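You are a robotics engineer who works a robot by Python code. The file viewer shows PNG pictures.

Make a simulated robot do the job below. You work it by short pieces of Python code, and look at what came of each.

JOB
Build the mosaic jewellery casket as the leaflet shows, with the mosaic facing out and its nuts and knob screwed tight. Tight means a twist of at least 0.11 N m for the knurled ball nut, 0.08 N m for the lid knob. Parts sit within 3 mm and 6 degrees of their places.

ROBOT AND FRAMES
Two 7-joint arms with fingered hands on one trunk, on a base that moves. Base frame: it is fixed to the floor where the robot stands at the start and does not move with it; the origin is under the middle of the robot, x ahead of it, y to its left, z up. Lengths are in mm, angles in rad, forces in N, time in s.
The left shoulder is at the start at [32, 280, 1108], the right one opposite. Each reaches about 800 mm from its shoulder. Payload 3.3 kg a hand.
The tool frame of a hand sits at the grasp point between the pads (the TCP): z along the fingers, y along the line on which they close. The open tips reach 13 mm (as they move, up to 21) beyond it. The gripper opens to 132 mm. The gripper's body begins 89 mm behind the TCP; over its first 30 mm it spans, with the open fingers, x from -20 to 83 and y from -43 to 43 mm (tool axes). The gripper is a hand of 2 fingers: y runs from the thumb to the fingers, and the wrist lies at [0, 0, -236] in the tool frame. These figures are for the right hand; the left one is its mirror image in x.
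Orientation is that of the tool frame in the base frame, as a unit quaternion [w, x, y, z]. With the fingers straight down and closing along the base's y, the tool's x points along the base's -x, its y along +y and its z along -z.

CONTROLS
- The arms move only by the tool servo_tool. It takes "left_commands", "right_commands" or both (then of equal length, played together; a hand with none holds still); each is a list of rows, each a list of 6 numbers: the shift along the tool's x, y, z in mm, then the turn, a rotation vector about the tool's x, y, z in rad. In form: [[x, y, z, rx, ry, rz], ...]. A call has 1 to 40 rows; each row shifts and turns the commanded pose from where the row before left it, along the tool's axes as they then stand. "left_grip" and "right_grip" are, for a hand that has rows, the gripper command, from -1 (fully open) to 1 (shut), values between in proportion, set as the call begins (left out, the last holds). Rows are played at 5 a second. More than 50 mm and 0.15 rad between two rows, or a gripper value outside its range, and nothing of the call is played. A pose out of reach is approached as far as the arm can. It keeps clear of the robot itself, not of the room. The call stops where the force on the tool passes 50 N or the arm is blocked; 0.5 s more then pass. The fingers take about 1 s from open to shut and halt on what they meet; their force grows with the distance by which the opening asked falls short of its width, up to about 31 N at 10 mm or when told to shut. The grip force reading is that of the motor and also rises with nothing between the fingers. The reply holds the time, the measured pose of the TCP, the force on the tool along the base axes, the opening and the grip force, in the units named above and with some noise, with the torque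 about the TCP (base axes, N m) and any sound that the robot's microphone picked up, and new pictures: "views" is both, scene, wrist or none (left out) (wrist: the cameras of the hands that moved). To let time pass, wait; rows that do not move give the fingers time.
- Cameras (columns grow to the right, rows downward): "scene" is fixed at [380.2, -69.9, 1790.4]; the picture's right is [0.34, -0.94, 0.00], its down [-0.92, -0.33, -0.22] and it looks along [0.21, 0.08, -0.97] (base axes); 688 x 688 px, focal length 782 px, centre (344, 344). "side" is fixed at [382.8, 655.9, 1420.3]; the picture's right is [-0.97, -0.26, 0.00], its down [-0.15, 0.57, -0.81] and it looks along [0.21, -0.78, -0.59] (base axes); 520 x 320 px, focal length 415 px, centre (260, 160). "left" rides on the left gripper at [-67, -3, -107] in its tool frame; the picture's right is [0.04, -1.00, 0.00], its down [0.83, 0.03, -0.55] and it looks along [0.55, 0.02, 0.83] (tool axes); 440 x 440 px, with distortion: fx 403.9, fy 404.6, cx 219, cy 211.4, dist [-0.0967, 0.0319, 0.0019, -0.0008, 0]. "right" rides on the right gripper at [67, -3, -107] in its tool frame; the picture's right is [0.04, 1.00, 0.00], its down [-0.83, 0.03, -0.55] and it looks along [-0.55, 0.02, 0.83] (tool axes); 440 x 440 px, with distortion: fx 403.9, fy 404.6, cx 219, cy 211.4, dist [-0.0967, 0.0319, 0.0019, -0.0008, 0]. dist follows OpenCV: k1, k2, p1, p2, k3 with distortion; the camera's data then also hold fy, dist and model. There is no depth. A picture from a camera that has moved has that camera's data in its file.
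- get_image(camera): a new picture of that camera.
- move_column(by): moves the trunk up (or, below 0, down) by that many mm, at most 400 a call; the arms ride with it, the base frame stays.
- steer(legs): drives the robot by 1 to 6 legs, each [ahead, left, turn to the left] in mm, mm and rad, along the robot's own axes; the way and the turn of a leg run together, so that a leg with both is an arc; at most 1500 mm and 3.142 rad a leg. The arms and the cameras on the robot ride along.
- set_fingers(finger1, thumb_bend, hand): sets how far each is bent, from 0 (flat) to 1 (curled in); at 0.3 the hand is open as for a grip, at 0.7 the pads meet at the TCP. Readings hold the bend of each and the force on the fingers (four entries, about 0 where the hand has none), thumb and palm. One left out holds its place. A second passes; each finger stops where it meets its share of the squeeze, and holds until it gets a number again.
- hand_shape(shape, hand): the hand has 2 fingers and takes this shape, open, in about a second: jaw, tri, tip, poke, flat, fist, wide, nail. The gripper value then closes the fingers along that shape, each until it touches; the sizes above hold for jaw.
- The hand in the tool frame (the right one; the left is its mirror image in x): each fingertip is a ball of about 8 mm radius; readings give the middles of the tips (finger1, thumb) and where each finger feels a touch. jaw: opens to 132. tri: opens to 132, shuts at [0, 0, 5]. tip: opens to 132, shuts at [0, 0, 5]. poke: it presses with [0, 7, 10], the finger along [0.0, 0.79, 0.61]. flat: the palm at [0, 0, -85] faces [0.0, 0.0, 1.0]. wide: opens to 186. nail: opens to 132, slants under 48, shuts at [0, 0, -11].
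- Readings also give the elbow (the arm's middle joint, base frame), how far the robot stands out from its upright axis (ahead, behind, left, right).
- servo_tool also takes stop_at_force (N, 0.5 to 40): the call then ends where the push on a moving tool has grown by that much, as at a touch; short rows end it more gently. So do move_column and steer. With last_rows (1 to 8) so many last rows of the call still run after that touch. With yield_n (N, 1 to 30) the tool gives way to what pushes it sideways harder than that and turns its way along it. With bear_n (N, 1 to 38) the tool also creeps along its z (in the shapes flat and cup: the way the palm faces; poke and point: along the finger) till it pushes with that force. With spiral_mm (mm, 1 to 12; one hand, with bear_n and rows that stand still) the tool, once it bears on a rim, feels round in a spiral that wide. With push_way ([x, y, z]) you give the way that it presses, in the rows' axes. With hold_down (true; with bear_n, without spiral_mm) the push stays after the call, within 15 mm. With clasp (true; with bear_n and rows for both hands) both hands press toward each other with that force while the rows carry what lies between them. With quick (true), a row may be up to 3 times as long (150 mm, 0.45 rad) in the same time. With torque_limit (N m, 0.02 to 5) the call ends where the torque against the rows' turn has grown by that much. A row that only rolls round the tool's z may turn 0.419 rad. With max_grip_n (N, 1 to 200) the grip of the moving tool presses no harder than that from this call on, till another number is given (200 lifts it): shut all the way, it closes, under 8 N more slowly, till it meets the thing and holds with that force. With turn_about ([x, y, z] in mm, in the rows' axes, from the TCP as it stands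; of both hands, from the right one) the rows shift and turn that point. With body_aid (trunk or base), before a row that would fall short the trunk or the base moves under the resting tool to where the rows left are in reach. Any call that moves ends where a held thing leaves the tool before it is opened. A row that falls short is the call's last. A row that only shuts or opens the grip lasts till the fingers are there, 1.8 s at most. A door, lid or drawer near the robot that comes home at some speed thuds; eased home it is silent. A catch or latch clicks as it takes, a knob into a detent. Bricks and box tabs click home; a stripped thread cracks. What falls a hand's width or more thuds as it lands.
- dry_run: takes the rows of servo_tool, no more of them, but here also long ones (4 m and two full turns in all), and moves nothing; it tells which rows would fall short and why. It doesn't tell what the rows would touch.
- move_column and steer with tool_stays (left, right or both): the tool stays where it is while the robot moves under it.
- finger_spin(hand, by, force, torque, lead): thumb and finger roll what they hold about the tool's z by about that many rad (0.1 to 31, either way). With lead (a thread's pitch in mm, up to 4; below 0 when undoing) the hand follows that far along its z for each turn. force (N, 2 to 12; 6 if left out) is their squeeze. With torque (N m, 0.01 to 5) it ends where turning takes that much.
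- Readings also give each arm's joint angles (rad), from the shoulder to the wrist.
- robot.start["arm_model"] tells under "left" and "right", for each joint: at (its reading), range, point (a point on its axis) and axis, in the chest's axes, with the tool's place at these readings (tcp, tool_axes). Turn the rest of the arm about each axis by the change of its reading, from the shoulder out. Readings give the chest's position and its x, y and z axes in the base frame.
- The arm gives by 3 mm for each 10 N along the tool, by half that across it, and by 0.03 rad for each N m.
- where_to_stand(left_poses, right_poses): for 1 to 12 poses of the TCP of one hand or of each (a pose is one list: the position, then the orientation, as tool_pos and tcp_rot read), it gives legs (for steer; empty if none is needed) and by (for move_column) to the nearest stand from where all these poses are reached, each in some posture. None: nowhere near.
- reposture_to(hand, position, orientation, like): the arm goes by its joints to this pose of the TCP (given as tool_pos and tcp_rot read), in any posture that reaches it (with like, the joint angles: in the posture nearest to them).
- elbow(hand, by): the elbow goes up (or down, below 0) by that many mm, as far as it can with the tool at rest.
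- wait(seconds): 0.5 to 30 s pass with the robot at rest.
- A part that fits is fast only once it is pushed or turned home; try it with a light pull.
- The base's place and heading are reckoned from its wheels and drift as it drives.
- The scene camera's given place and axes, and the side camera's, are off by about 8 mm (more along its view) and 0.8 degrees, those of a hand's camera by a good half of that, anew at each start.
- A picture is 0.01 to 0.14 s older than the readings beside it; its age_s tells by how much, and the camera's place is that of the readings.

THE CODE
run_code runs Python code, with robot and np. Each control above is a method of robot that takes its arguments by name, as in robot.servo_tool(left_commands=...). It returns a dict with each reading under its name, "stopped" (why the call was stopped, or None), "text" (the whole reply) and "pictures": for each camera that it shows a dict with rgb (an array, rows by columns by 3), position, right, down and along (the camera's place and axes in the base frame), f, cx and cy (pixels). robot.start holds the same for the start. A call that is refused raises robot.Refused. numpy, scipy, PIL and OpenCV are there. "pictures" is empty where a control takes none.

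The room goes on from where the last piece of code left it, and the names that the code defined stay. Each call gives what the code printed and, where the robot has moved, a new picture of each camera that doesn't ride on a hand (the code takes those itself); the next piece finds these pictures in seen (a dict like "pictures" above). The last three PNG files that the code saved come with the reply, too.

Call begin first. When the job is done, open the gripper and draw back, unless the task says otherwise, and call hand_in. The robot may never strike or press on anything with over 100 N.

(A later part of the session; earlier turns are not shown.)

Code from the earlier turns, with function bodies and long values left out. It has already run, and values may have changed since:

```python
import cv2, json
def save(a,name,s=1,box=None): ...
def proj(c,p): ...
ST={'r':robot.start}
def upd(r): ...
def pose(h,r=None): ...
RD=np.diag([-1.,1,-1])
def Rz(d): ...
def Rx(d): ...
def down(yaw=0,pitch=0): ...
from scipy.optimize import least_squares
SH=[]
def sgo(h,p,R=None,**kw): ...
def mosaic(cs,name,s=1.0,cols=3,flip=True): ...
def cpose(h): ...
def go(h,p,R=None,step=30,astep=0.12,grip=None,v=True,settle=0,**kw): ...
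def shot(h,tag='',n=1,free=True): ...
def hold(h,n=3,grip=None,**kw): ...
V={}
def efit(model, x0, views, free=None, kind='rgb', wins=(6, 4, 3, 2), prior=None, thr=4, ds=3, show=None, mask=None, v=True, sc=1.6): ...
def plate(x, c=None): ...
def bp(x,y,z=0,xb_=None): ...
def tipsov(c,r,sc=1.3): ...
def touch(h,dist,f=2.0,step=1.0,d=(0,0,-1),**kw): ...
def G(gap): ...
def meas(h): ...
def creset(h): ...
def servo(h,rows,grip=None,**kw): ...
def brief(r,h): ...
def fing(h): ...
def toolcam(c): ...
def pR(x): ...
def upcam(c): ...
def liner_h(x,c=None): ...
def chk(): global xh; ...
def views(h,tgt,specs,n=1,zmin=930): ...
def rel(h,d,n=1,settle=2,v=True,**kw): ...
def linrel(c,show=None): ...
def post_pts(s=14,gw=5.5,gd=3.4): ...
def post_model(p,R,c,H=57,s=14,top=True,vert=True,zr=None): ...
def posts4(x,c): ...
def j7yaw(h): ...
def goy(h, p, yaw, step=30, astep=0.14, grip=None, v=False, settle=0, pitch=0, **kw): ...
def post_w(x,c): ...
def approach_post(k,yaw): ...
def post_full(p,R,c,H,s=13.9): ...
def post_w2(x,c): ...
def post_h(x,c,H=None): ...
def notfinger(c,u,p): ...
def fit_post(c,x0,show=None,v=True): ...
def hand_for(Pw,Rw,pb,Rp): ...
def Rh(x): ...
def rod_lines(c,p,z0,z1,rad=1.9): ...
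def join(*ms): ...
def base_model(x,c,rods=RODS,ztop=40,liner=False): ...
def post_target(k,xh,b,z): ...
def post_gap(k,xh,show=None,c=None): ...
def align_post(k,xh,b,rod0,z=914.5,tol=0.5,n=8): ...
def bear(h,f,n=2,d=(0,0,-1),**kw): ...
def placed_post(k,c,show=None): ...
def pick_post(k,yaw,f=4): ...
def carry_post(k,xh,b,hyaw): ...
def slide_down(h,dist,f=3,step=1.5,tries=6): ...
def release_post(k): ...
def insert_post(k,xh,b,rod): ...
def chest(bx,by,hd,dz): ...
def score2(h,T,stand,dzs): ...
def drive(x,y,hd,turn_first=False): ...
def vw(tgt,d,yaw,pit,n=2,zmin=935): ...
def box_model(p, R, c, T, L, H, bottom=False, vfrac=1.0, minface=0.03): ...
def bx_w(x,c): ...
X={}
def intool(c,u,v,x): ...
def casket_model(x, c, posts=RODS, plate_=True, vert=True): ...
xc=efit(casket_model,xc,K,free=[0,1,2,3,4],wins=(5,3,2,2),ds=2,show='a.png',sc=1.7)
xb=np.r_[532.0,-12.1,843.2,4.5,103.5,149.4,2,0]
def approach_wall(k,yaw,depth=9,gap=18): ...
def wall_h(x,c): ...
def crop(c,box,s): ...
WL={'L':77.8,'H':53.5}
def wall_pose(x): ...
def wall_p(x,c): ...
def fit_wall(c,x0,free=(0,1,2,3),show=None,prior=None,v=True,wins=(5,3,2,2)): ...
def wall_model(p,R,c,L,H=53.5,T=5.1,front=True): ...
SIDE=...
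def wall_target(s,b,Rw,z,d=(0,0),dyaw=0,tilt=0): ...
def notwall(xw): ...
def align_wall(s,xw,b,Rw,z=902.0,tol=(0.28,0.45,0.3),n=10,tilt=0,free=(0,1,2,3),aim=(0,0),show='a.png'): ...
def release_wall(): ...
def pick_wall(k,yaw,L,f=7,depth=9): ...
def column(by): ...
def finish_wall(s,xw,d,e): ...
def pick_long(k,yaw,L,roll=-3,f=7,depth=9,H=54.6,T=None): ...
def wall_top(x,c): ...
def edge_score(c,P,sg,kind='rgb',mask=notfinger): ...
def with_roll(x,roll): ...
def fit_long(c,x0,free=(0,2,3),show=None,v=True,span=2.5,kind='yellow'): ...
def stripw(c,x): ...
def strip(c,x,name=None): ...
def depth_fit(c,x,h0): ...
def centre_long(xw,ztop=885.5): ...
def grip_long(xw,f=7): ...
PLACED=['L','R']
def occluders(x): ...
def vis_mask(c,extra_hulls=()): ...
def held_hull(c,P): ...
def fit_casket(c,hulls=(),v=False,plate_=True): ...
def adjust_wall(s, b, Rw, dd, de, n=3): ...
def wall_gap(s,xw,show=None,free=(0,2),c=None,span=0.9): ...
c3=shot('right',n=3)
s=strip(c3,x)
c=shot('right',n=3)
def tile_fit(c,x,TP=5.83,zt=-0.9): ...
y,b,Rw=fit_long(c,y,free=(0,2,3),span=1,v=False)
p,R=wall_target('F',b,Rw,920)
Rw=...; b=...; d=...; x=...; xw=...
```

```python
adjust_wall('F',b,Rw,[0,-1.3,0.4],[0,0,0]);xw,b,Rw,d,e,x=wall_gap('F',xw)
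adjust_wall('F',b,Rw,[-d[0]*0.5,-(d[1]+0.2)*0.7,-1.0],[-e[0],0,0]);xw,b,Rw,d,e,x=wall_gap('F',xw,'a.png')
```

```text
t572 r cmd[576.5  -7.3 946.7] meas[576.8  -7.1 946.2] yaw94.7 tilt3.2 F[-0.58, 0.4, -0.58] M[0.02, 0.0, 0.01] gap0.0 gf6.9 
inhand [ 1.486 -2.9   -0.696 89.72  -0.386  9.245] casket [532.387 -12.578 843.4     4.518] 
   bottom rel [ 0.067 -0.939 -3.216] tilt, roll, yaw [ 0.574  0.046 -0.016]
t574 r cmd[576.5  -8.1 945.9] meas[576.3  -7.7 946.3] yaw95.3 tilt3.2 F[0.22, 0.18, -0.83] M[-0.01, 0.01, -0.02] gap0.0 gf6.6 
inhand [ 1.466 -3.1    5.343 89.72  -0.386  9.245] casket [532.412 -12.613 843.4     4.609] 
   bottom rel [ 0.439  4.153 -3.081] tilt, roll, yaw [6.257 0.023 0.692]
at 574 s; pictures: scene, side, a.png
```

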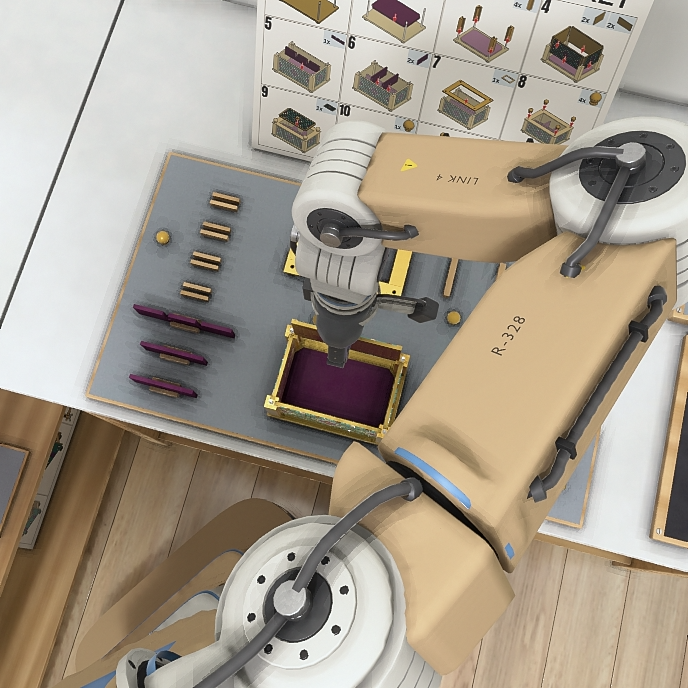

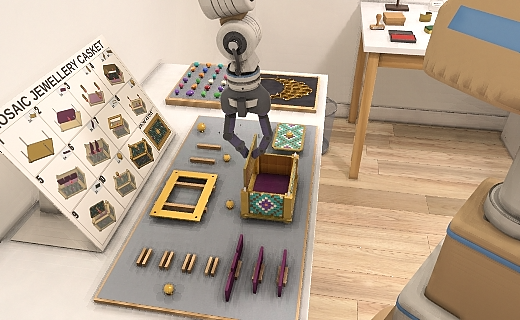

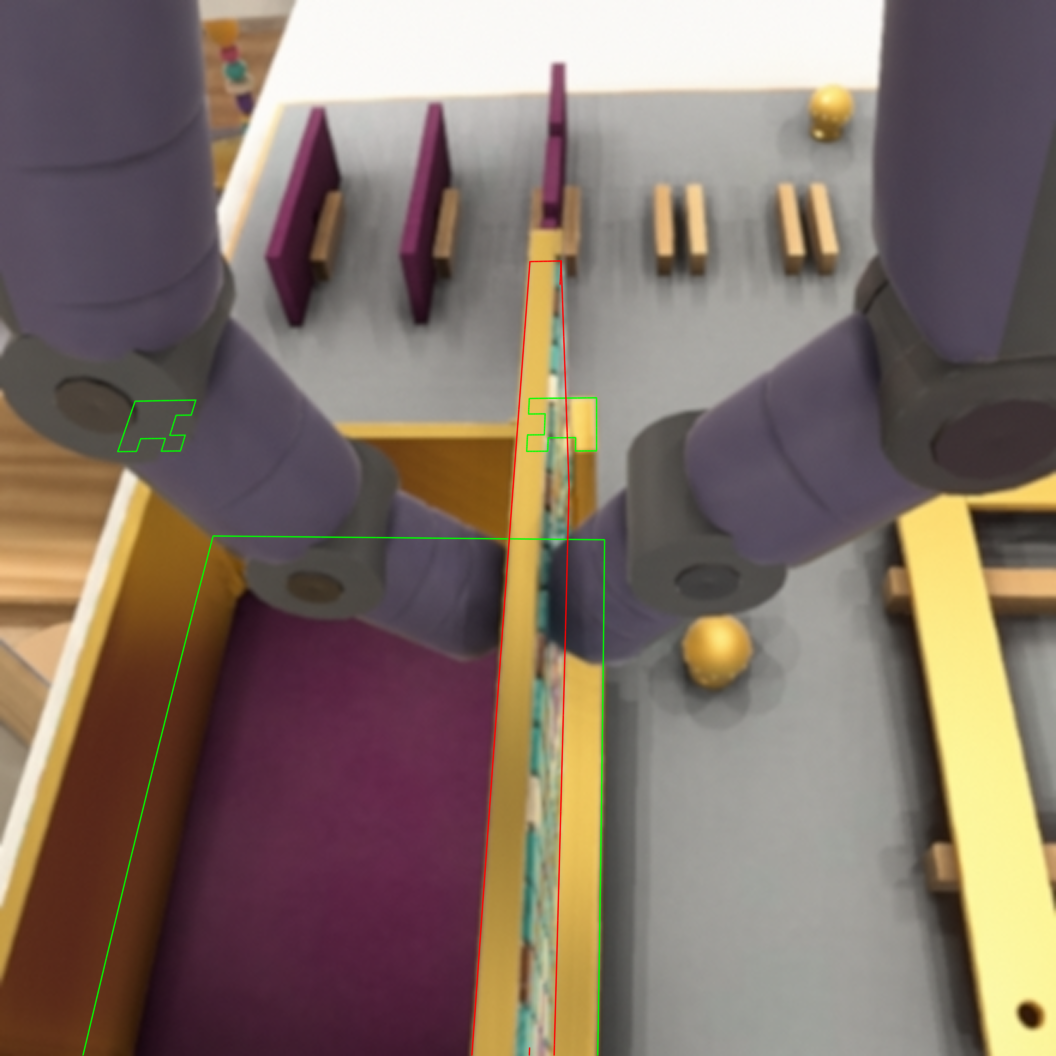

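```python
y=xw.copy();y[2]=-0.9;xw,b,Rw,d,e,x=wall_gap('F',y,'b.png',c=SH[-1],free=(0,2,3));tile_fit(SH[-1],xw)
if d[2]+62*abs(np.radians(e[0]))<-1.5:
    rel('right',[0,0,-5],3,stop_at_force=2.5);xw,b,Rw,d,e,x=wall_gap('F',xw,free=(0,2,3))
    if abs(e[0])<1.5: xw,b,Rw,d,e,x=finish_wall('F',xw,d,e)
```

```text
inhand [ 1.498 -3.1   -1.    89.37  -0.386  9.245] casket [532.413 -12.634 843.4     4.609] 
   bottom rel [ 0.543 -0.869 -3.392] tilt, roll, yaw [-0.077  0.01  -0.002]
tile fit [ 1.498 -3.1   -0.901 89.37  -0.343  9.139] res [ 0.036  2.358 -1.21  -0.691  0.368  0.033 -0.881 -0.107] sd [0.28  0.183 0.33 ] bottom [  0.371  -0.96  -50.395]
t575 r cmd[576.5  -8.4 941. ] meas[576.4  -9.4 941.3] yaw95.3 tilt3.2 F[-0.32, -0.01, -0.65] M[0.0, 0.01, 0.02] gap0.0 gf7.1 
inhand [ 1.49  -2.8   -1.03  89.616 -0.386  9.245] casket [531.754 -12.96  843.4     4.642] 
   bottom rel [ 0.205  0.052 -8.328] tilt, roll, yaw [-0.202 -0.321  0.243]
t581 r cmd[576.1  -8.5 896.4] meas[575.   -8.9 896.6] yaw95.4 tilt3.1 F[0.0, -0.4, -0.7] M[-0.04, 0.03, 0.02] gap0.0 gf7.3 
t584 r cmd[575.7  -8.3 893.9] meas[575.7  -8.3 893.9] yaw95.2 tilt3.2 F[0.07, -0.07, 0.44] M[-0.04, -0.02, 0.02] gap0.0 gf6.8 
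   tips [[0.1, 8.8, 4.0], [-0.7, -7.9, 4.6]] touch [[-1.4, 2.6, 5.2], [-0.4, -1.9, 5.2]] ff [7.6, 0.0, 0.0, 0.1, 7.5, 0.0]
inhand [ 1.566 -1.9    5.495 89.616 -0.386  9.245] casket [531.154 -12.593 843.4     4.822] 
   bottom rel [  0.973   4.884 -55.375] tilt, roll, yaw [ 6.331 -1.167  0.267]
at 584 s; pictures: scene, side, b.png, a.png
```

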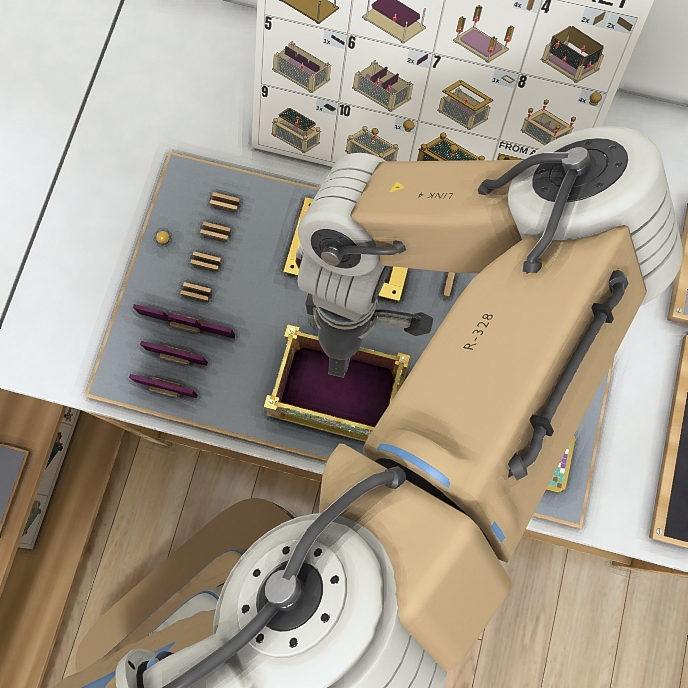

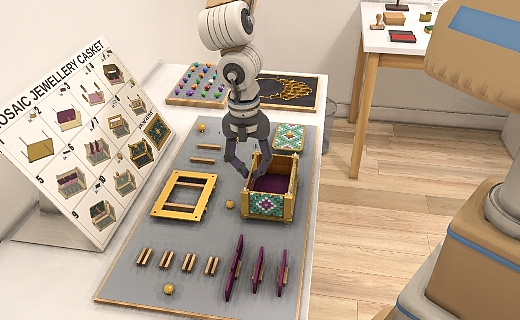

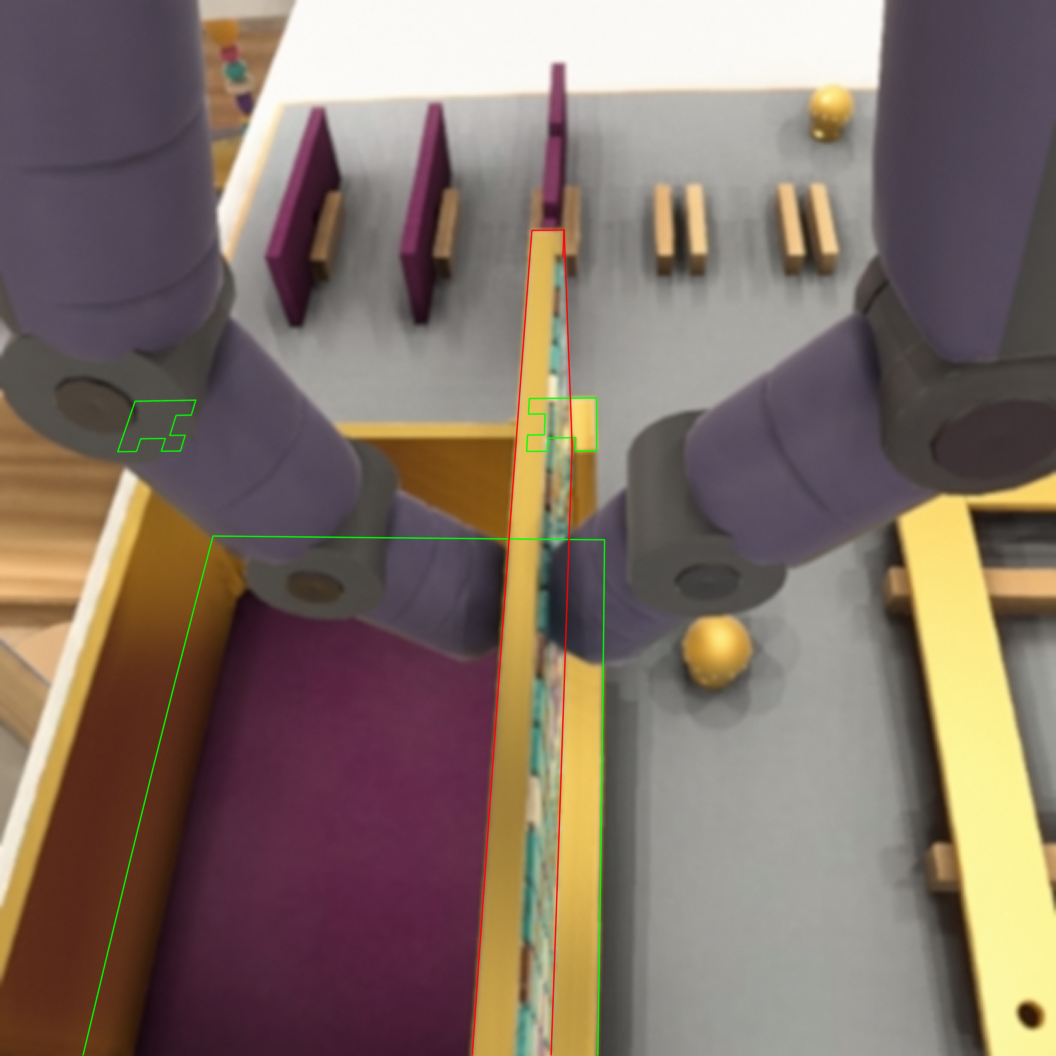

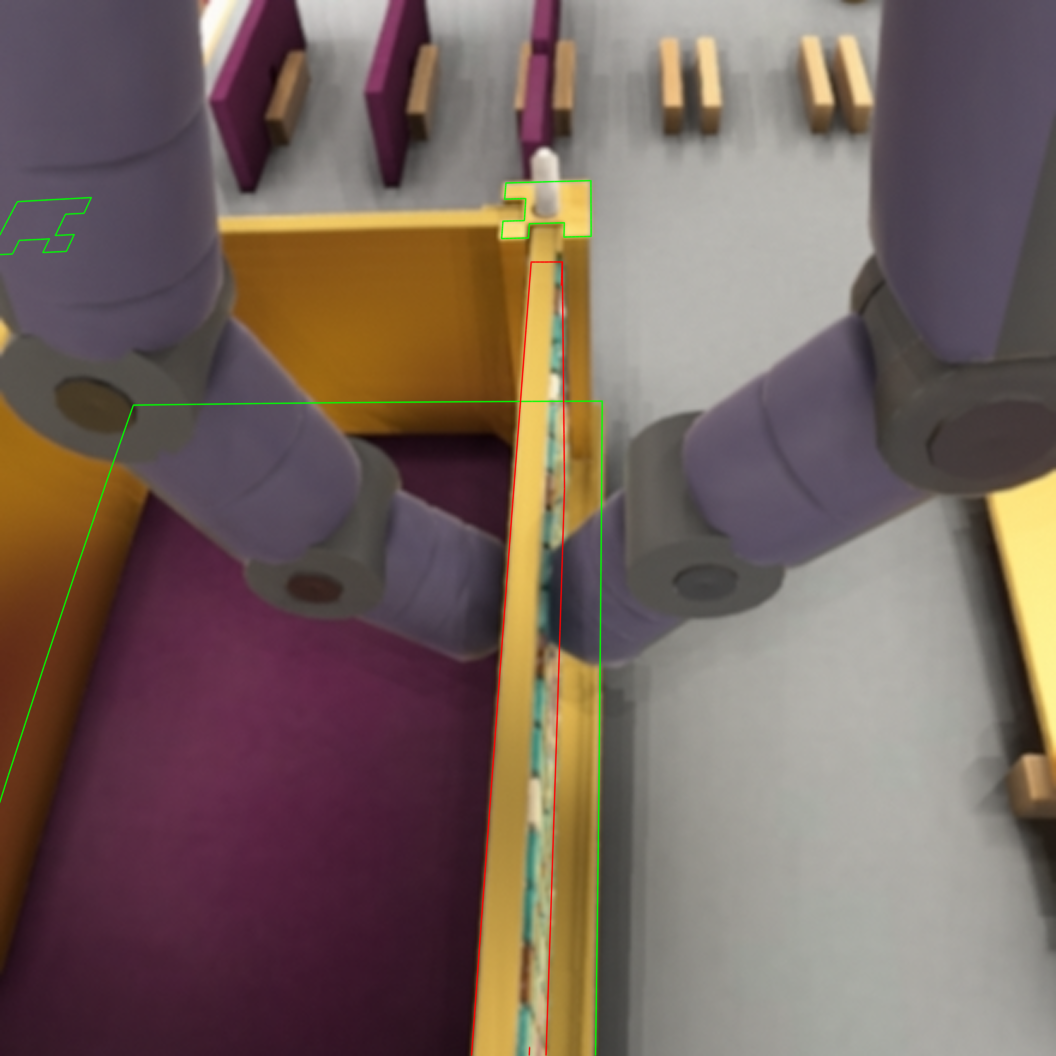

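```python
release_wall();PLACED.append('F')
servo('right',[[0]*6],grip=-1)
K=[]
for tgt,d,yaw,pit in [([532,-12,880],95,95,0),([532,-12,880],100,185,0),([532,-12,880],120,5,-20)]:
    c=vw(tgt,d,yaw,pit)
    if c:K.append(c)
for c in K: fit_casket(c,v=True)
mosaic(K,'a.png',1.45,3)
goy('right',[560,60,985],94.5)
ims=[]
for shp in ['tip','jaw','wide']:
    r=upd(robot.hand_shape(shape=shp,hand='right'))
    r=servo('right',[[0]*6]*2,grip=G(5) if shp!='wide' else 1-5/93);r=servo('right',[[0]*6]*3);print(shp,r['right_finger_gap'],r['right_fingertips'],r['right_bend'])
    c=shot('right');ims.append(tipsov(c,r));V[shp+'5']=c
mosaic(ims,'b.png',1,3)
r=upd(robot.hand_shape(shape='jaw',hand='right'))
```

```text
(tracking reset) [-0.995 -3.612 -2.642] [ 0.001 -0.001  0.001]
fit [531.511 -13.037 843.4     4.532  55.9     0.5     0.7     1.2    -2.3  ] n [354] med res 0.59
fit [532.661 -12.933 843.4     4.579  55.9     0.5     0.7     1.2    -2.3  ] n [309] med res 0.20
fit [531.406 -12.34  843.4     4.606  55.9     0.5     0.7     1.2    -2.3  ] n [328] med res 0.37
tip 4.7 [[-0.1, 10.4, 4.9], [0.5, -11.4, 4.5]] [0.69, 0.69]
jaw 5.8 [[-0.4, 10.5, 4.9], [-0.6, -11.6, 4.7]] [0.69, 0.68]
wide 6.8 [[0.2, 11.5, 5.1], [-0.1, -12.1, 3.9]] [0.68, 0.67]
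at 618 s; pictures: scene, side, a.png, b.png
```

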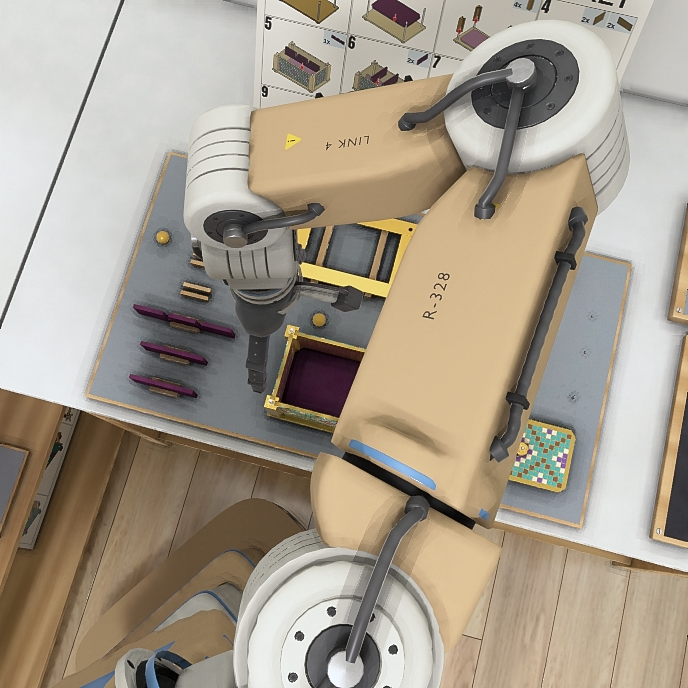

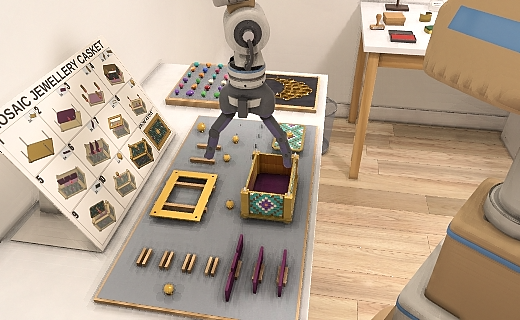

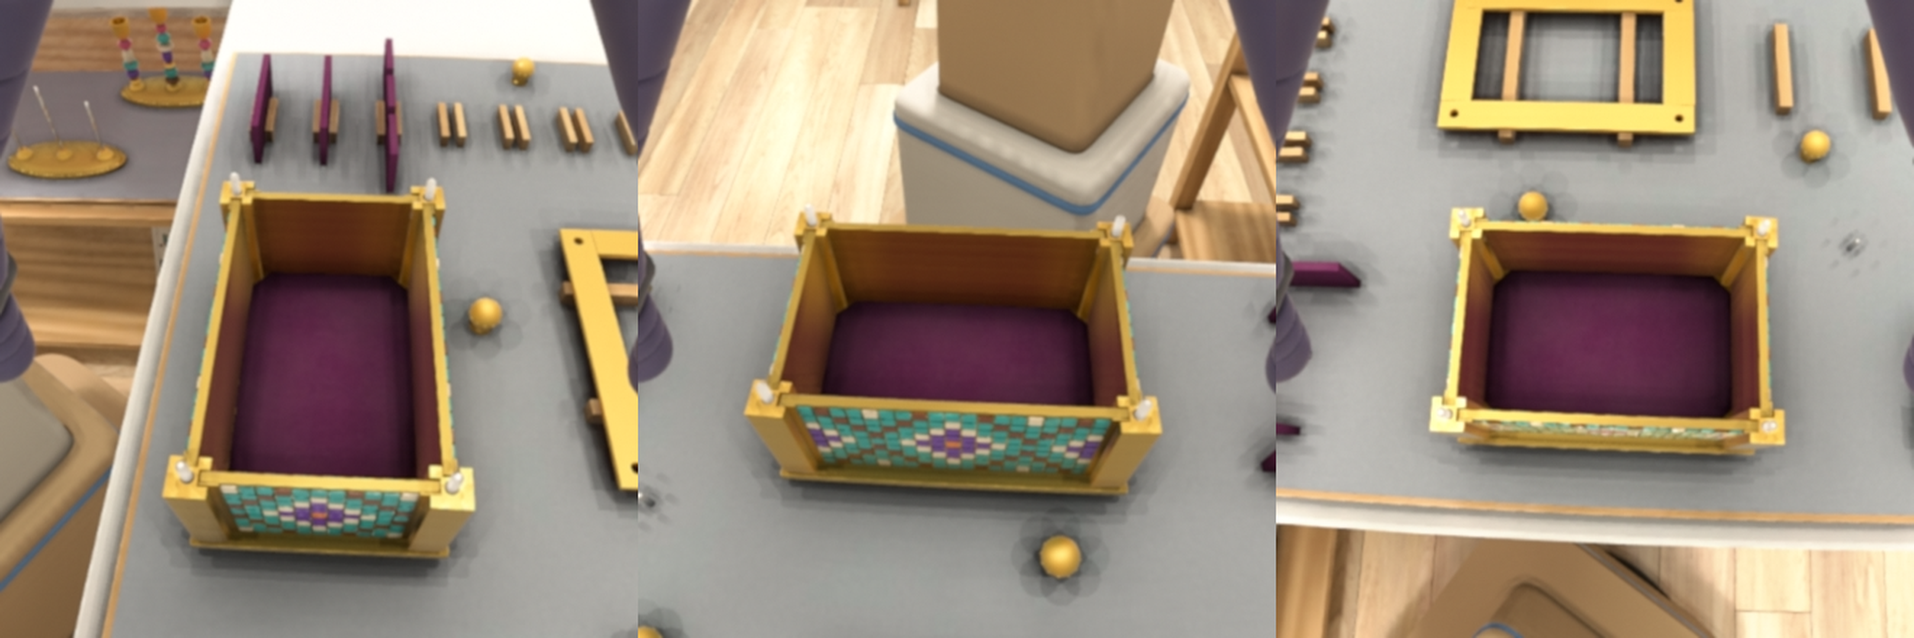

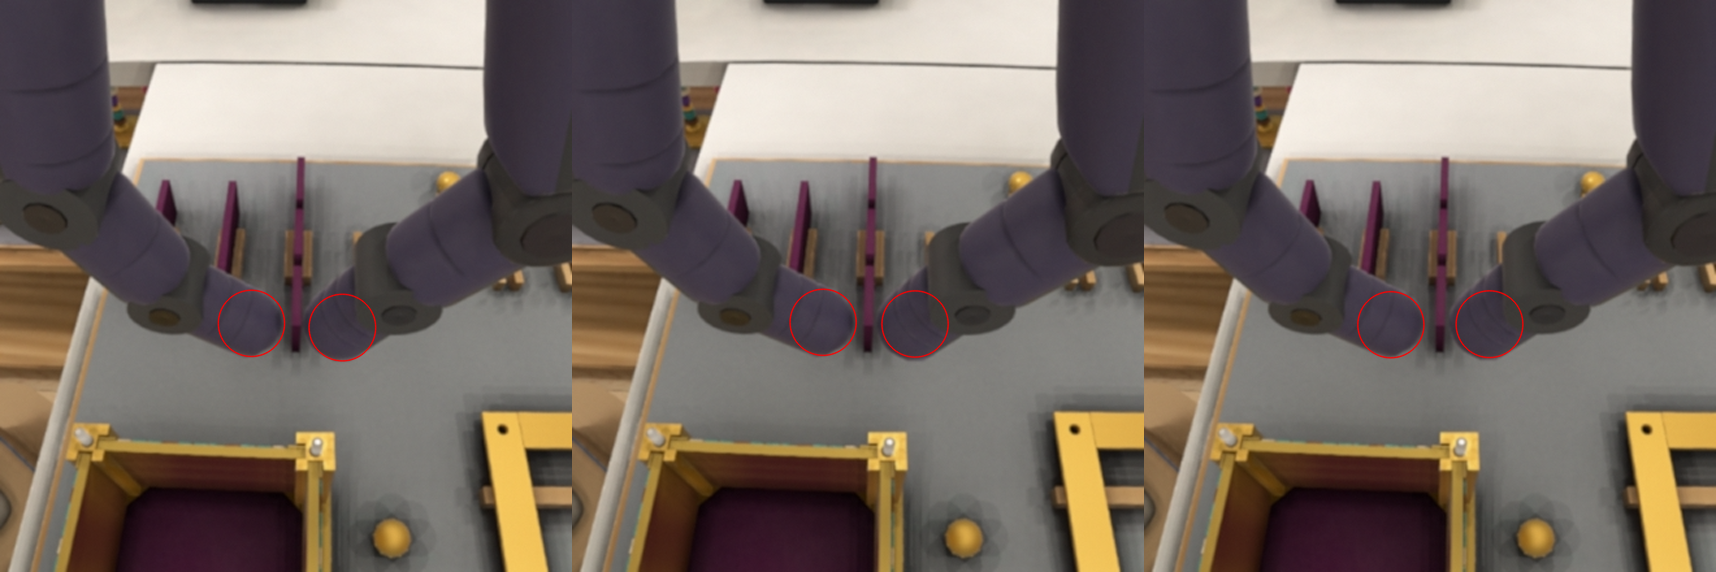

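```python
c=V['jaw5'];t=toolcam(c);ys=np.arange(-70,70,0.125);zs=np.arange(-60,20,0.125);Y,Z=np.meshgrid(ys,zs)
uv=proj(t,np.stack([np.zeros(Y.size),-Y.ravel(),Z.ravel()],1)).reshape(*Y.shape,2).astype(np.float32)
im=cv2.remap(c['rgb'],uv[...,0],uv[...,1],cv2.INTER_CUBIC).copy()
for y in(-40.5,40.5,0):im[:,int((y+70)*8)]=(255,0,0)
for z in(-40,-30,-20,-10,0):im[int((z+60)*8)]=(0,255,0)
save(im,'b.png')
Dv=[]
for tgt,d,yaw,pit in [([515,192,850],85,95,-10),([515,192,850],95,5,12),([515,192,850],90,185,10)]:
    c=vw(tgt,d,yaw,pit,n=3,zmin=915)
    if c:Dv.append(c)
mosaic([np.clip(c['rgb'][::-1,::-1]*1.35,0,255).astype(np.uint8) for c in Dv],'a.png',1.45,3)
```

```text
at 628 s; pictures: scene, side, b.png, a.png
```

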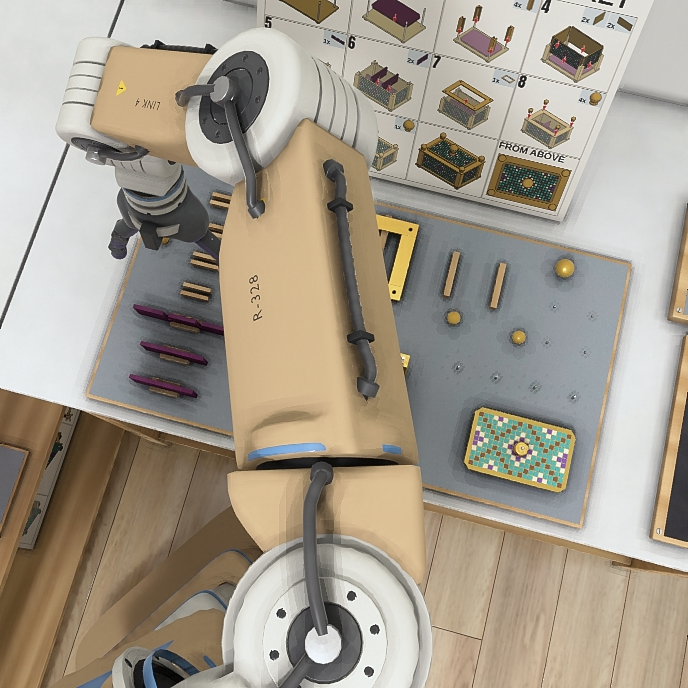

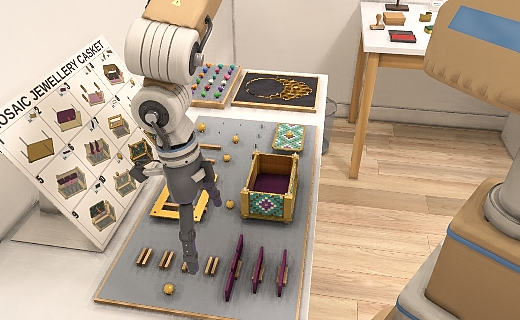

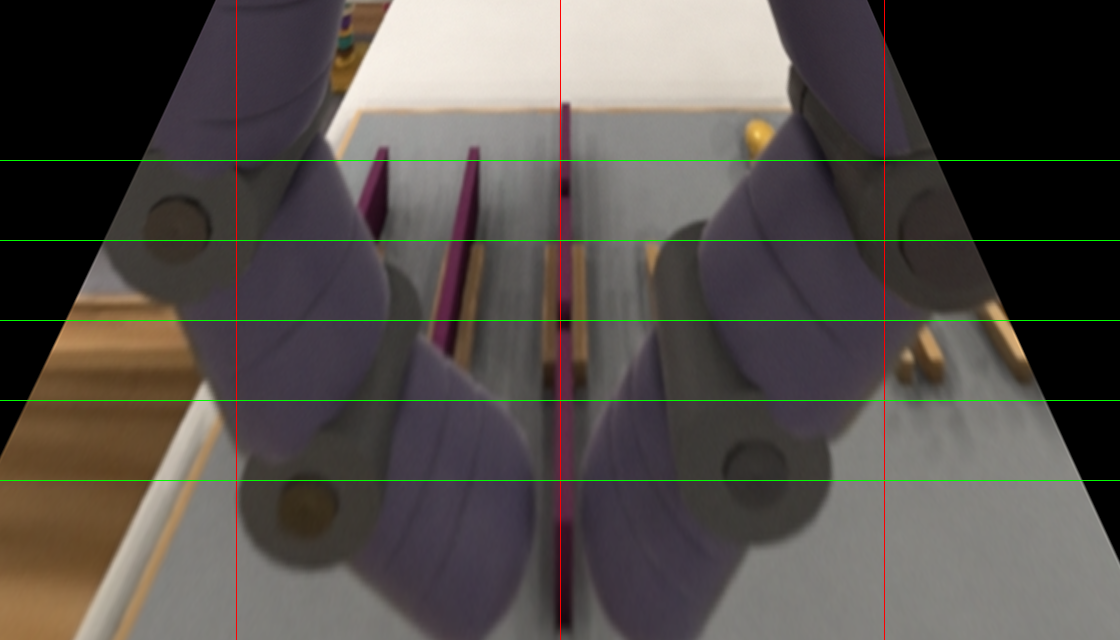

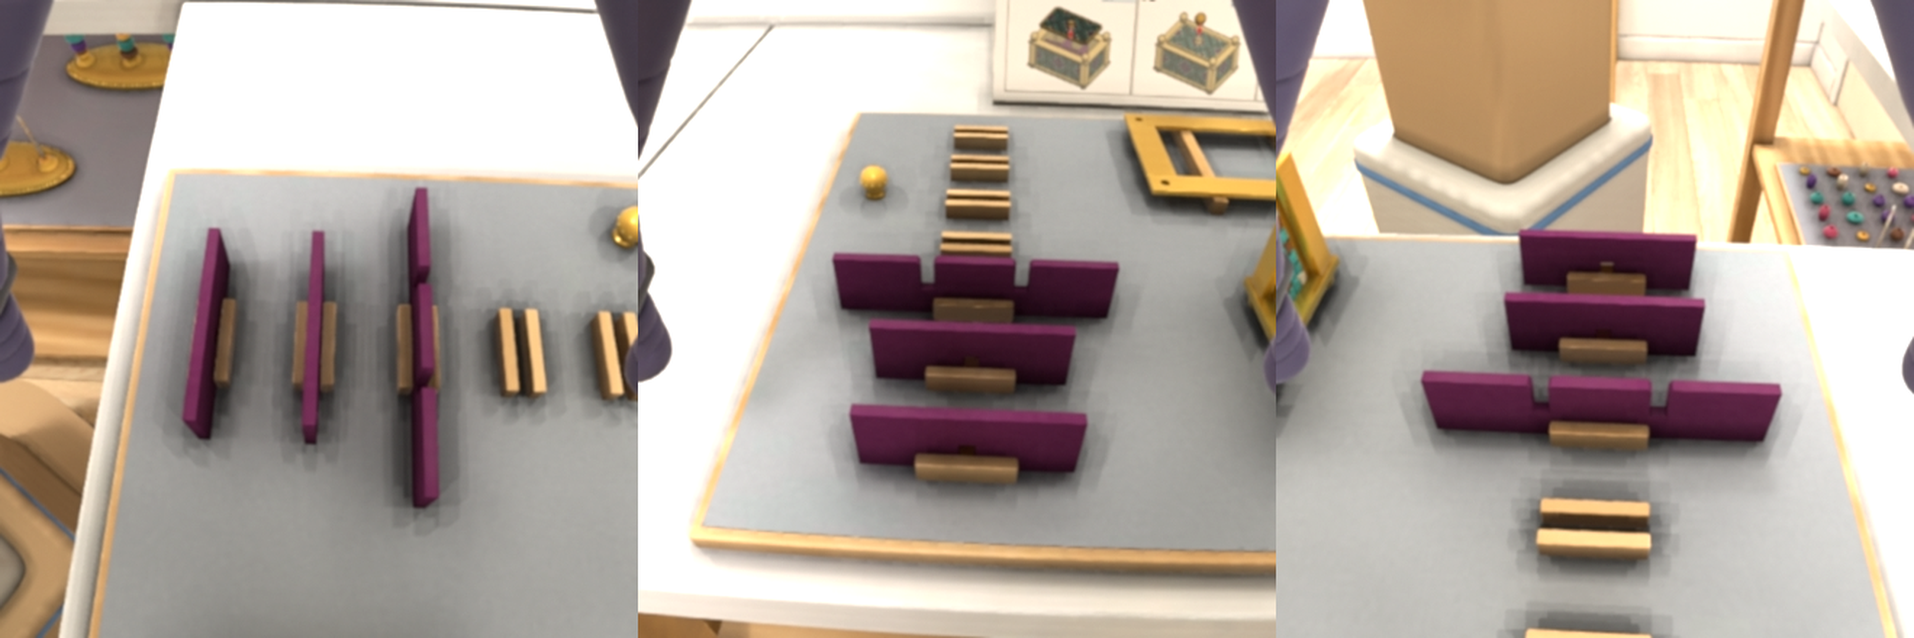

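```python
print(X.keys()); print({k:np.round(X[k],2) for k in ['div','d1','d2']})
print(SIDE); print(xb,xc); print(WL)
save(mosaic([c['rgb'] for c in Dv]),'dv.png') if False else None
```

```text
save (a, name, s=1, box=None)
ray (c, u, v)
onz (c, u, v, z)
proj (c, p)
tri (*obs)
sb (u, v)
upd (r)
q2R (q)
R2q (R)
pose (h, r=None)
Rz (d)
Ry (d)
Rx (d)
down (yaw=0, pitch=0)
yawof (R)
rows_between (p0, R0, p1, R1, step=30, astep=0.12, nmin=1)
dry (h, p, R)
fk (h, q)
s2 (u, v)
fkf (h, q)
ik (h, p, R, q0, it=60, center=0.15)
chest (bx, by, hd, dz)
clear (bx, by, hd)
score (h, T, stand, dz)
chest_now ()
ik_now (h, p, R, q0=None)
brief (r, h)
extra (r)
servo (h, rows, grip=None, **kw)
go (h, p, R=None, step=30, astep=0.12, grip=None, v=True, settle=0, **kw)
shot (h, tag='', n=1, free=True)
fl (u, v, s=2.5)
look (h, tgt, d, yaw, pitch=0, off=0, v=True, roll=0)
sgo (h, p, R=None, **kw)
mosaic (cs, name, s=1.0, cols=3, flip=True)
ortho (c, ctr, z, yaw, w, hh, res)
browns (im)
camR (c)
corr (c, x)
gridp (gi, y)
fromtcp (c)
f (x)
gray (im)
gridobs (c, ctr0=None)
fuse (c)
ba (cs, obs, sp=0.5, prior=True)
creset (h)
cpose (h)
recal (c)
hold (h, n=3, grip=None, **kw)
mp (U, Vv, s, cols, flip=True)
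trim (cs, s, cols, *uvs, flip=True)
feat (im, kind)
hull_segs (c, P3)
overlay (c, P3, sg, sc=1.6, pts=None, col=(255, 0, 0), im=None)
plate (x, c=None)
bp (x, y, z=0, xb_=None)
tipsov (c, r, sc=1.3)
touch (h, dist, f=2.0, step=1.0, d=(0, 0, -1), **kw)
G (gap)
meas (h)
fing (h)
toolcam (c)
pR (x)
upcam (c)
liner_h (x, c=None)
notfinger (c, u, p)
chk ()
views (h, tgt, specs, n=1, zmin=930)
linrel (c, show=None)
rel (h, d, n=1, settle=2, v=True, **kw)
post_pts (s=14, gw=5.5, gd=3.4)
post_model (p, R, c, H=57, s=14, top=True, vert=True, zr=None)
posts4 (x, c)
j7yaw (h)
goy (h, p, yaw, step=30, astep=0.14, grip=None, v=False, settle=0, pitch=0, **kw)
post_w (x, c)
approach_post (k, yaw)
post_full (p, R, c, H, s=13.9)
post_w2 (x, c)
post_h (x, c, H=None)
fit_post (c, x0, show=None, v=True)
hand_for (Pw, Rw, pb, Rp)
Rh (x)
rod_lines (c, p, z0, z1, rad=1.9)
join (*ms)
base_model (x, c, rods={'NL': (-43, 66), 'FL': (43, 66), 'NR': (-43, -66), 'FR': (43, -66)}, ztop=40, liner=False)
post_target (k, xh, b, z)
post_gap (k, xh, show=None, c=None)
align_post (k, xh, b, rod0, z=914.5, tol=0.5, n=8)
bear (h, f, n=2, d=(0, 0, -1), **kw)
placed_post (k, c, show=None)
pick_post (k, yaw, f=4)
carry_post (k, xh, b, hyaw)
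insert_post (k, xh, b, rod)
slide_down (h, dist, f=3, step=1.5, tries=6)
release_post (k)
score2 (h, T, stand, dzs)
drive (x, y, hd, turn_first=False)
vw (tgt, d, yaw, pit, n=2, zmin=935)
box_model (p, R, c, T, L, H, bottom=False, vfrac=1.0, minface=0.03)
bx_w (x, c)
intool (c, u, v, x)
casket_model (x, c, posts={'NL': (-43, 66), 'FL': (43, 66), 'NR': (-43, -66), 'FR': (43, -66)}, plate_=True, vert=True)
approach_wall (k, yaw, depth=9, gap=18)
wall_h (x, c)
crop (c, box, s)
wall_model (p, R, c, L, H=53.5, T=5.1, front=True)
wall_pose (x)
wall_p (x, c)
fit_wall (c, x0, free=(0, 1, 2, 3), show=None, prior=None, v=True, wins=(5, 3, 2, 2))
wall_target (s, b, Rw, z, d=(0, 0), dyaw=0, tilt=0)
notwall (xw)
wall_gap (s, xw, show=None, free=(0, 2), c=None, span=0.9)
align_wall (s, xw, b, Rw, z=902.0, tol=(0.28, 0.45, 0.3), n=10, tilt=0, free=(0, 1, 2, 3), aim=(0, 0), show='a.png')
release_wall ()
pick_wall (k, yaw, L, f=7, depth=9)
column (by)
finish_wall (s, xw, d, e)
pick_long (k, yaw, L, roll=-3, f=7, depth=9, H=54.6, T=None)
wall_top (x, c)
edge_score (c, P, sg, kind='rgb', mask=<function notfinger at 0x7f02dcdd18a0>)
with_roll (x, roll)
fit_long (c, x0, free=(0, 2, 3), show=None, v=True, span=2.5, kind='yellow')
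strip (c, x, name=None)
stripw (c, x)
depth_fit (c, x, h0)
centre_long (xw, ztop=885.5)
grip_long (xw, f=7)
occluders (x)
vis_mask (c, extra_hulls=())
held_hull (c, P)
fit_casket (c, hulls=(), v=False, plate_=True)
adjust_wall (s, b, Rw, dd, de, n=3)
tile_fit (c, x, TP=5.83, zt=-0.9)
dict_keys(['longA', 'longB', 'shortA', 'shortB', 'div', 'd1', 'd2'])
{'div': array([548.78, 194.92, 856.4 ,   4.57,   4.93, 125.75,  28.  ]), 'd1': array([508.22, 191.35, 859.22,   4.63,   4.71,  79.1 ,  28.  ]), 'd2': array([466.41, 188.08, 859.01,   4.69,   4.77,  79.28,  28.  ])}
{'L': ((0, 66), -90, ('NL', 'FL')), 'R': ((0, -66), 90, ('NR', 'FR')), 'N': ((-43, 0), 0, ('NL', 'NR')), 'F': ((43, 0), 180, ('FL', 'FR'))}
[532.1  -12.6  843.4    4.42 103.5  149.4    2.     0.  ] [532.1  -12.6  843.4    4.42  55.9    0.5    0.7    1.2   -2.3 ]
{'L': 123.7, 'H': 54.6}
at 628 s; pictures: none, as the robot has not moved
```

```python
mosaic([c['rgb'] for c in Dv],'dv.png',1.5,3)
```

```text
at 628 s; pictures: dv.png
```

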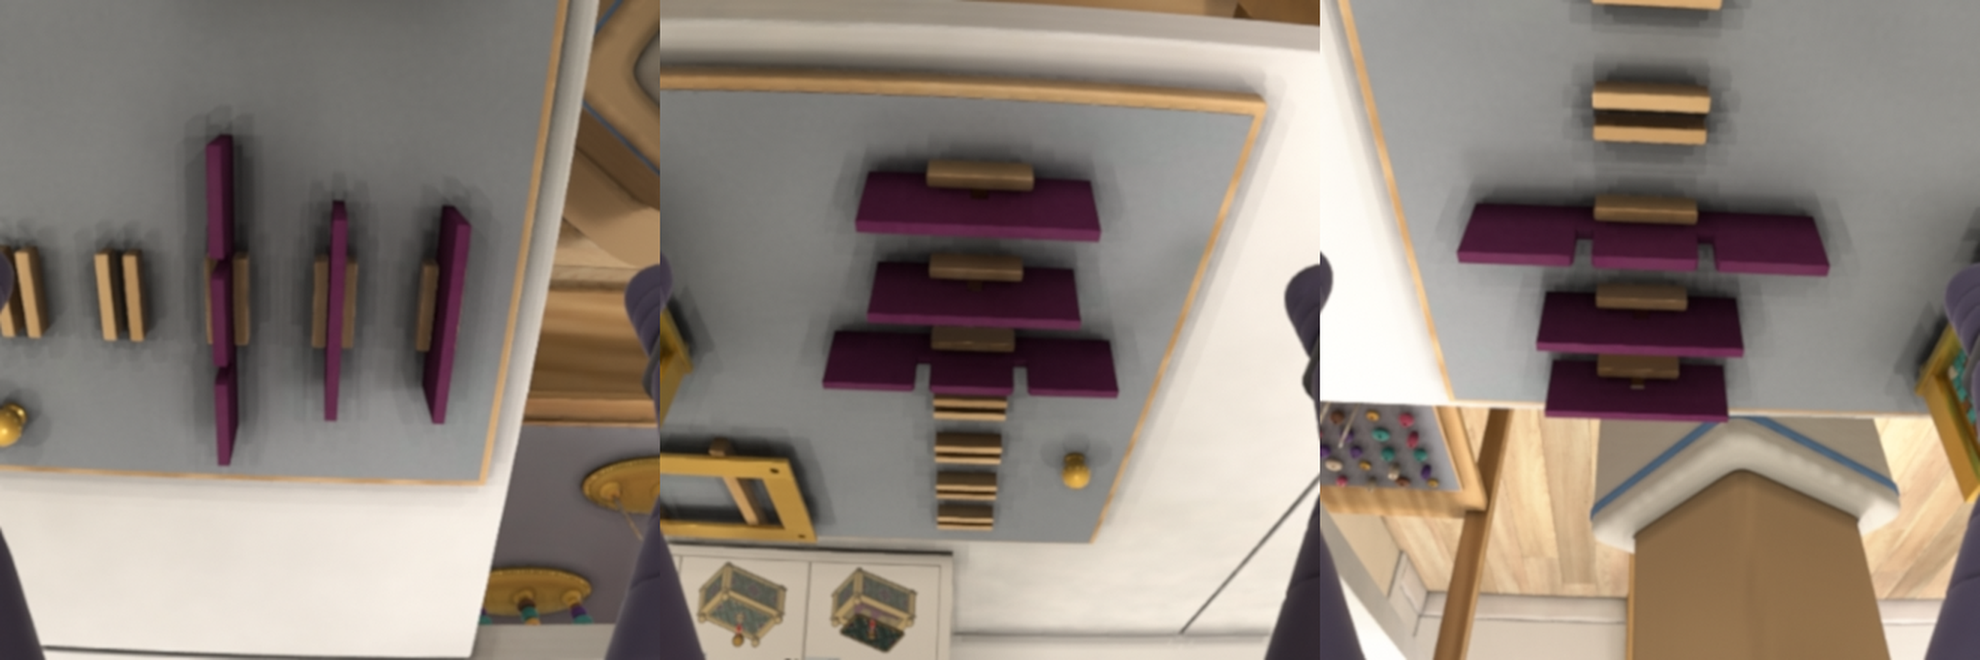

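```python
def div_model(p,R,c,T,L,H,slots=(),sw=5.5,sd=14,vfrac=0.6,bottom=False,minface=0.05):
    # top-slotted plate; p = middle of top face
    ys=[-L/2]+[v for s in slots for v in(s-sw/2,s+sw/2)]+[L/2]
    vl=R.T@(c['position']-p);P=[];sg=[]
    def add(a,b):
        P.append(a);P.append(b);sg.append((len(P)-2,len(P)-1))
    a=T/2
    for i in range(0,len(ys),2):
        y0,y1=ys[i],ys[i+1]
        add((a,y0,0),(a,y1,0));add((-a,y0,0),(-a,y1,0));add((a,y0,0),(-a,y0,0));add((a,y1,0),(-a,y1,0))
    for s in(1,-1):
        if s*vl[0]-a>minface*np.linalg.norm(vl):
            for y in(ys[0],ys[-1]): add((s*a,y,0),(s*a,y,-H*vfrac))
            for y in ys[1:-1]: add((s*a,y,0),(s*a,y,-sd))
            for sl in slots: add((s*a,sl-sw/2,-sd),(s*a,sl+sw/2,-sd))
            if bottom:
                add((s*a,-L/2,-H),(s*a,-20,-H));add((s*a,20,-H),(s*a,L/2,-H))
    return np.array(P,float)@R.T+p,sg
def ldiv(x,c): return div_model(x[:3],Rz(x[3]),c,x[4],x[5],x[6],(-x[7],x[7]),x[8],x[9],vfrac=0.9)
x0=np.r_[548.8,194.9,859,4.6,4.8,125.7,27,21,5.5,13]
xd=efit(ldiv,x0,Dv,free=[0,1,2,3,4,5,7,8,9],wins=(6,4,3,2),ds=1.5,thr=2,show='a.png',sc=2.2)
for k in['d1','d2']:
    X[k]=efit(bx_w,X[k],Dv,free=[0,1,2,3,4,5],wins=(5,3,2,2),ds=1.5,thr=2)
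im=[]
for c in Dv[1:]:
    u=proj(c,np.array([[548.8,194.9,850]]))[0];cx,cy=439-u[0],439-u[1]
    im.append(crop(c,(int(cx-140),int(cy-100),int(cx+140),int(cy+100)),3.5))
save(np.hstack(im),'b.png')
```

```text
fit [548.789 193.984 860.735   4.625   4.885 124.416  27.     20.542   5.663   9.027] n [296, 300, 407] med res 0.37
fit [507.205 190.89  861.013   4.631   5.128  78.581  28.   ] n [197, 217, 213] med res 0.26
fit [465.52  187.805 860.836   4.625   4.684  78.999  28.   ] n [205, 248, 185] med res 0.21
Traceback (most recent call last):
  File "code97", line 26, in <module>
    u=proj(c,np.array([[548.8,194.9,850]]))[0];cx,cy=439-u[0],439-u[1]
                                                         ~^^^
IndexError: invalid index to scalar variable.
at 628 s; pictures: a.png
```

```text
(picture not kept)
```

```python
def ldivb(x,c): return div_model(x[:3],Rz(x[3]),c,x[4],x[5],x[6],(-x[7],x[7]),x[8],x[9],vfrac=0.9,bottom=True)
xd2=xd.copy();xd2[6]=29
xd2=efit(ldivb,xd2,Dv[1:],free=[6],wins=(5,3,2),ds=1.5,thr=1)
X['div']=np.r_[xd[:6],xd2[6]]
print(pose('right'),ST['r']['chest position'])
x=xd.copy()
p0,_=cpose('right')
go('right',[p0[0],p0[1],950],down(185,0),grip=G(18),v=False)
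goy('right',[x[0],x[1],x[2]+75],94.6,v=True)
Rwh=Rx(-2)@Rz(x[3]-94.6)
def tgtd(x,dz,depth=4.5,along=0): return hand_for(x[:3]+[0,0,dz-depth]+Rz(x[3])@[0,along,0],Rz(x[3]),np.array([0,0.6,-5]),Rwh)
go('right',*tgtd(x,45),step=15,settle=2,v=False);c=shot('right',n=2)
y=efit(ldiv,x,[c],free=[0,1,3],wins=(5,3,2,2),ds=1.5,mask=notfinger,thr=2)
go('right',*tgtd(x,22),step=15,settle=2);c2=shot('right',n=2)
y2=efit(ldiv,x,[c2],free=[0,1,3],wins=(5,3,2,2),ds=1.5,mask=notfinger,thr=2,show='a.png',sc=2.2)
fing('right')
```

```text
fit [548.789 193.984 860.735   4.625   4.885 124.416  29.365  20.542   5.663   9.027] n [387, 512] med res 0.30
(array([594.1, 199.5, 927.6]), array([[ 0.981,  0.082, -0.177],
       [ 0.081, -0.997, -0.011],
       [-0.177, -0.003, -0.984]])) [75.4, 29.0, 1370.6]
t632 r cmd[548.9 194.  935.8] meas[549.8 194.4 936.1] yaw94.6 tilt0.0 F[0.0, 0.1, 0.8] M[0.01, -0.01, 0.0] gap17.2 gf0.0 
fit [549.109 193.265 860.735   4.388   4.885 124.416  27.     20.542   5.663   9.027] n [311] med res 0.19
t634 r cmd[549.5 194.  883.3] meas[549.3 193.7 883.6] yaw94.8 tilt1.9 F[0.1, 1.05, -0.24] M[0.0, 0.0, -0.01] gap17.2 gf0.1 
fit [548.693 193.584 860.735   4.505   4.885 124.416  27.     20.542   5.663   9.027] n [359] med res 0.17
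   tips [[-0.3, 17.2, 5.0], [0.3, -17.1, 5.3]] touch None ff [0.0, 0.0, 0.0, 0.1, 0.0, 0.0]
at 634 s; pictures: scene, side, a.png
```

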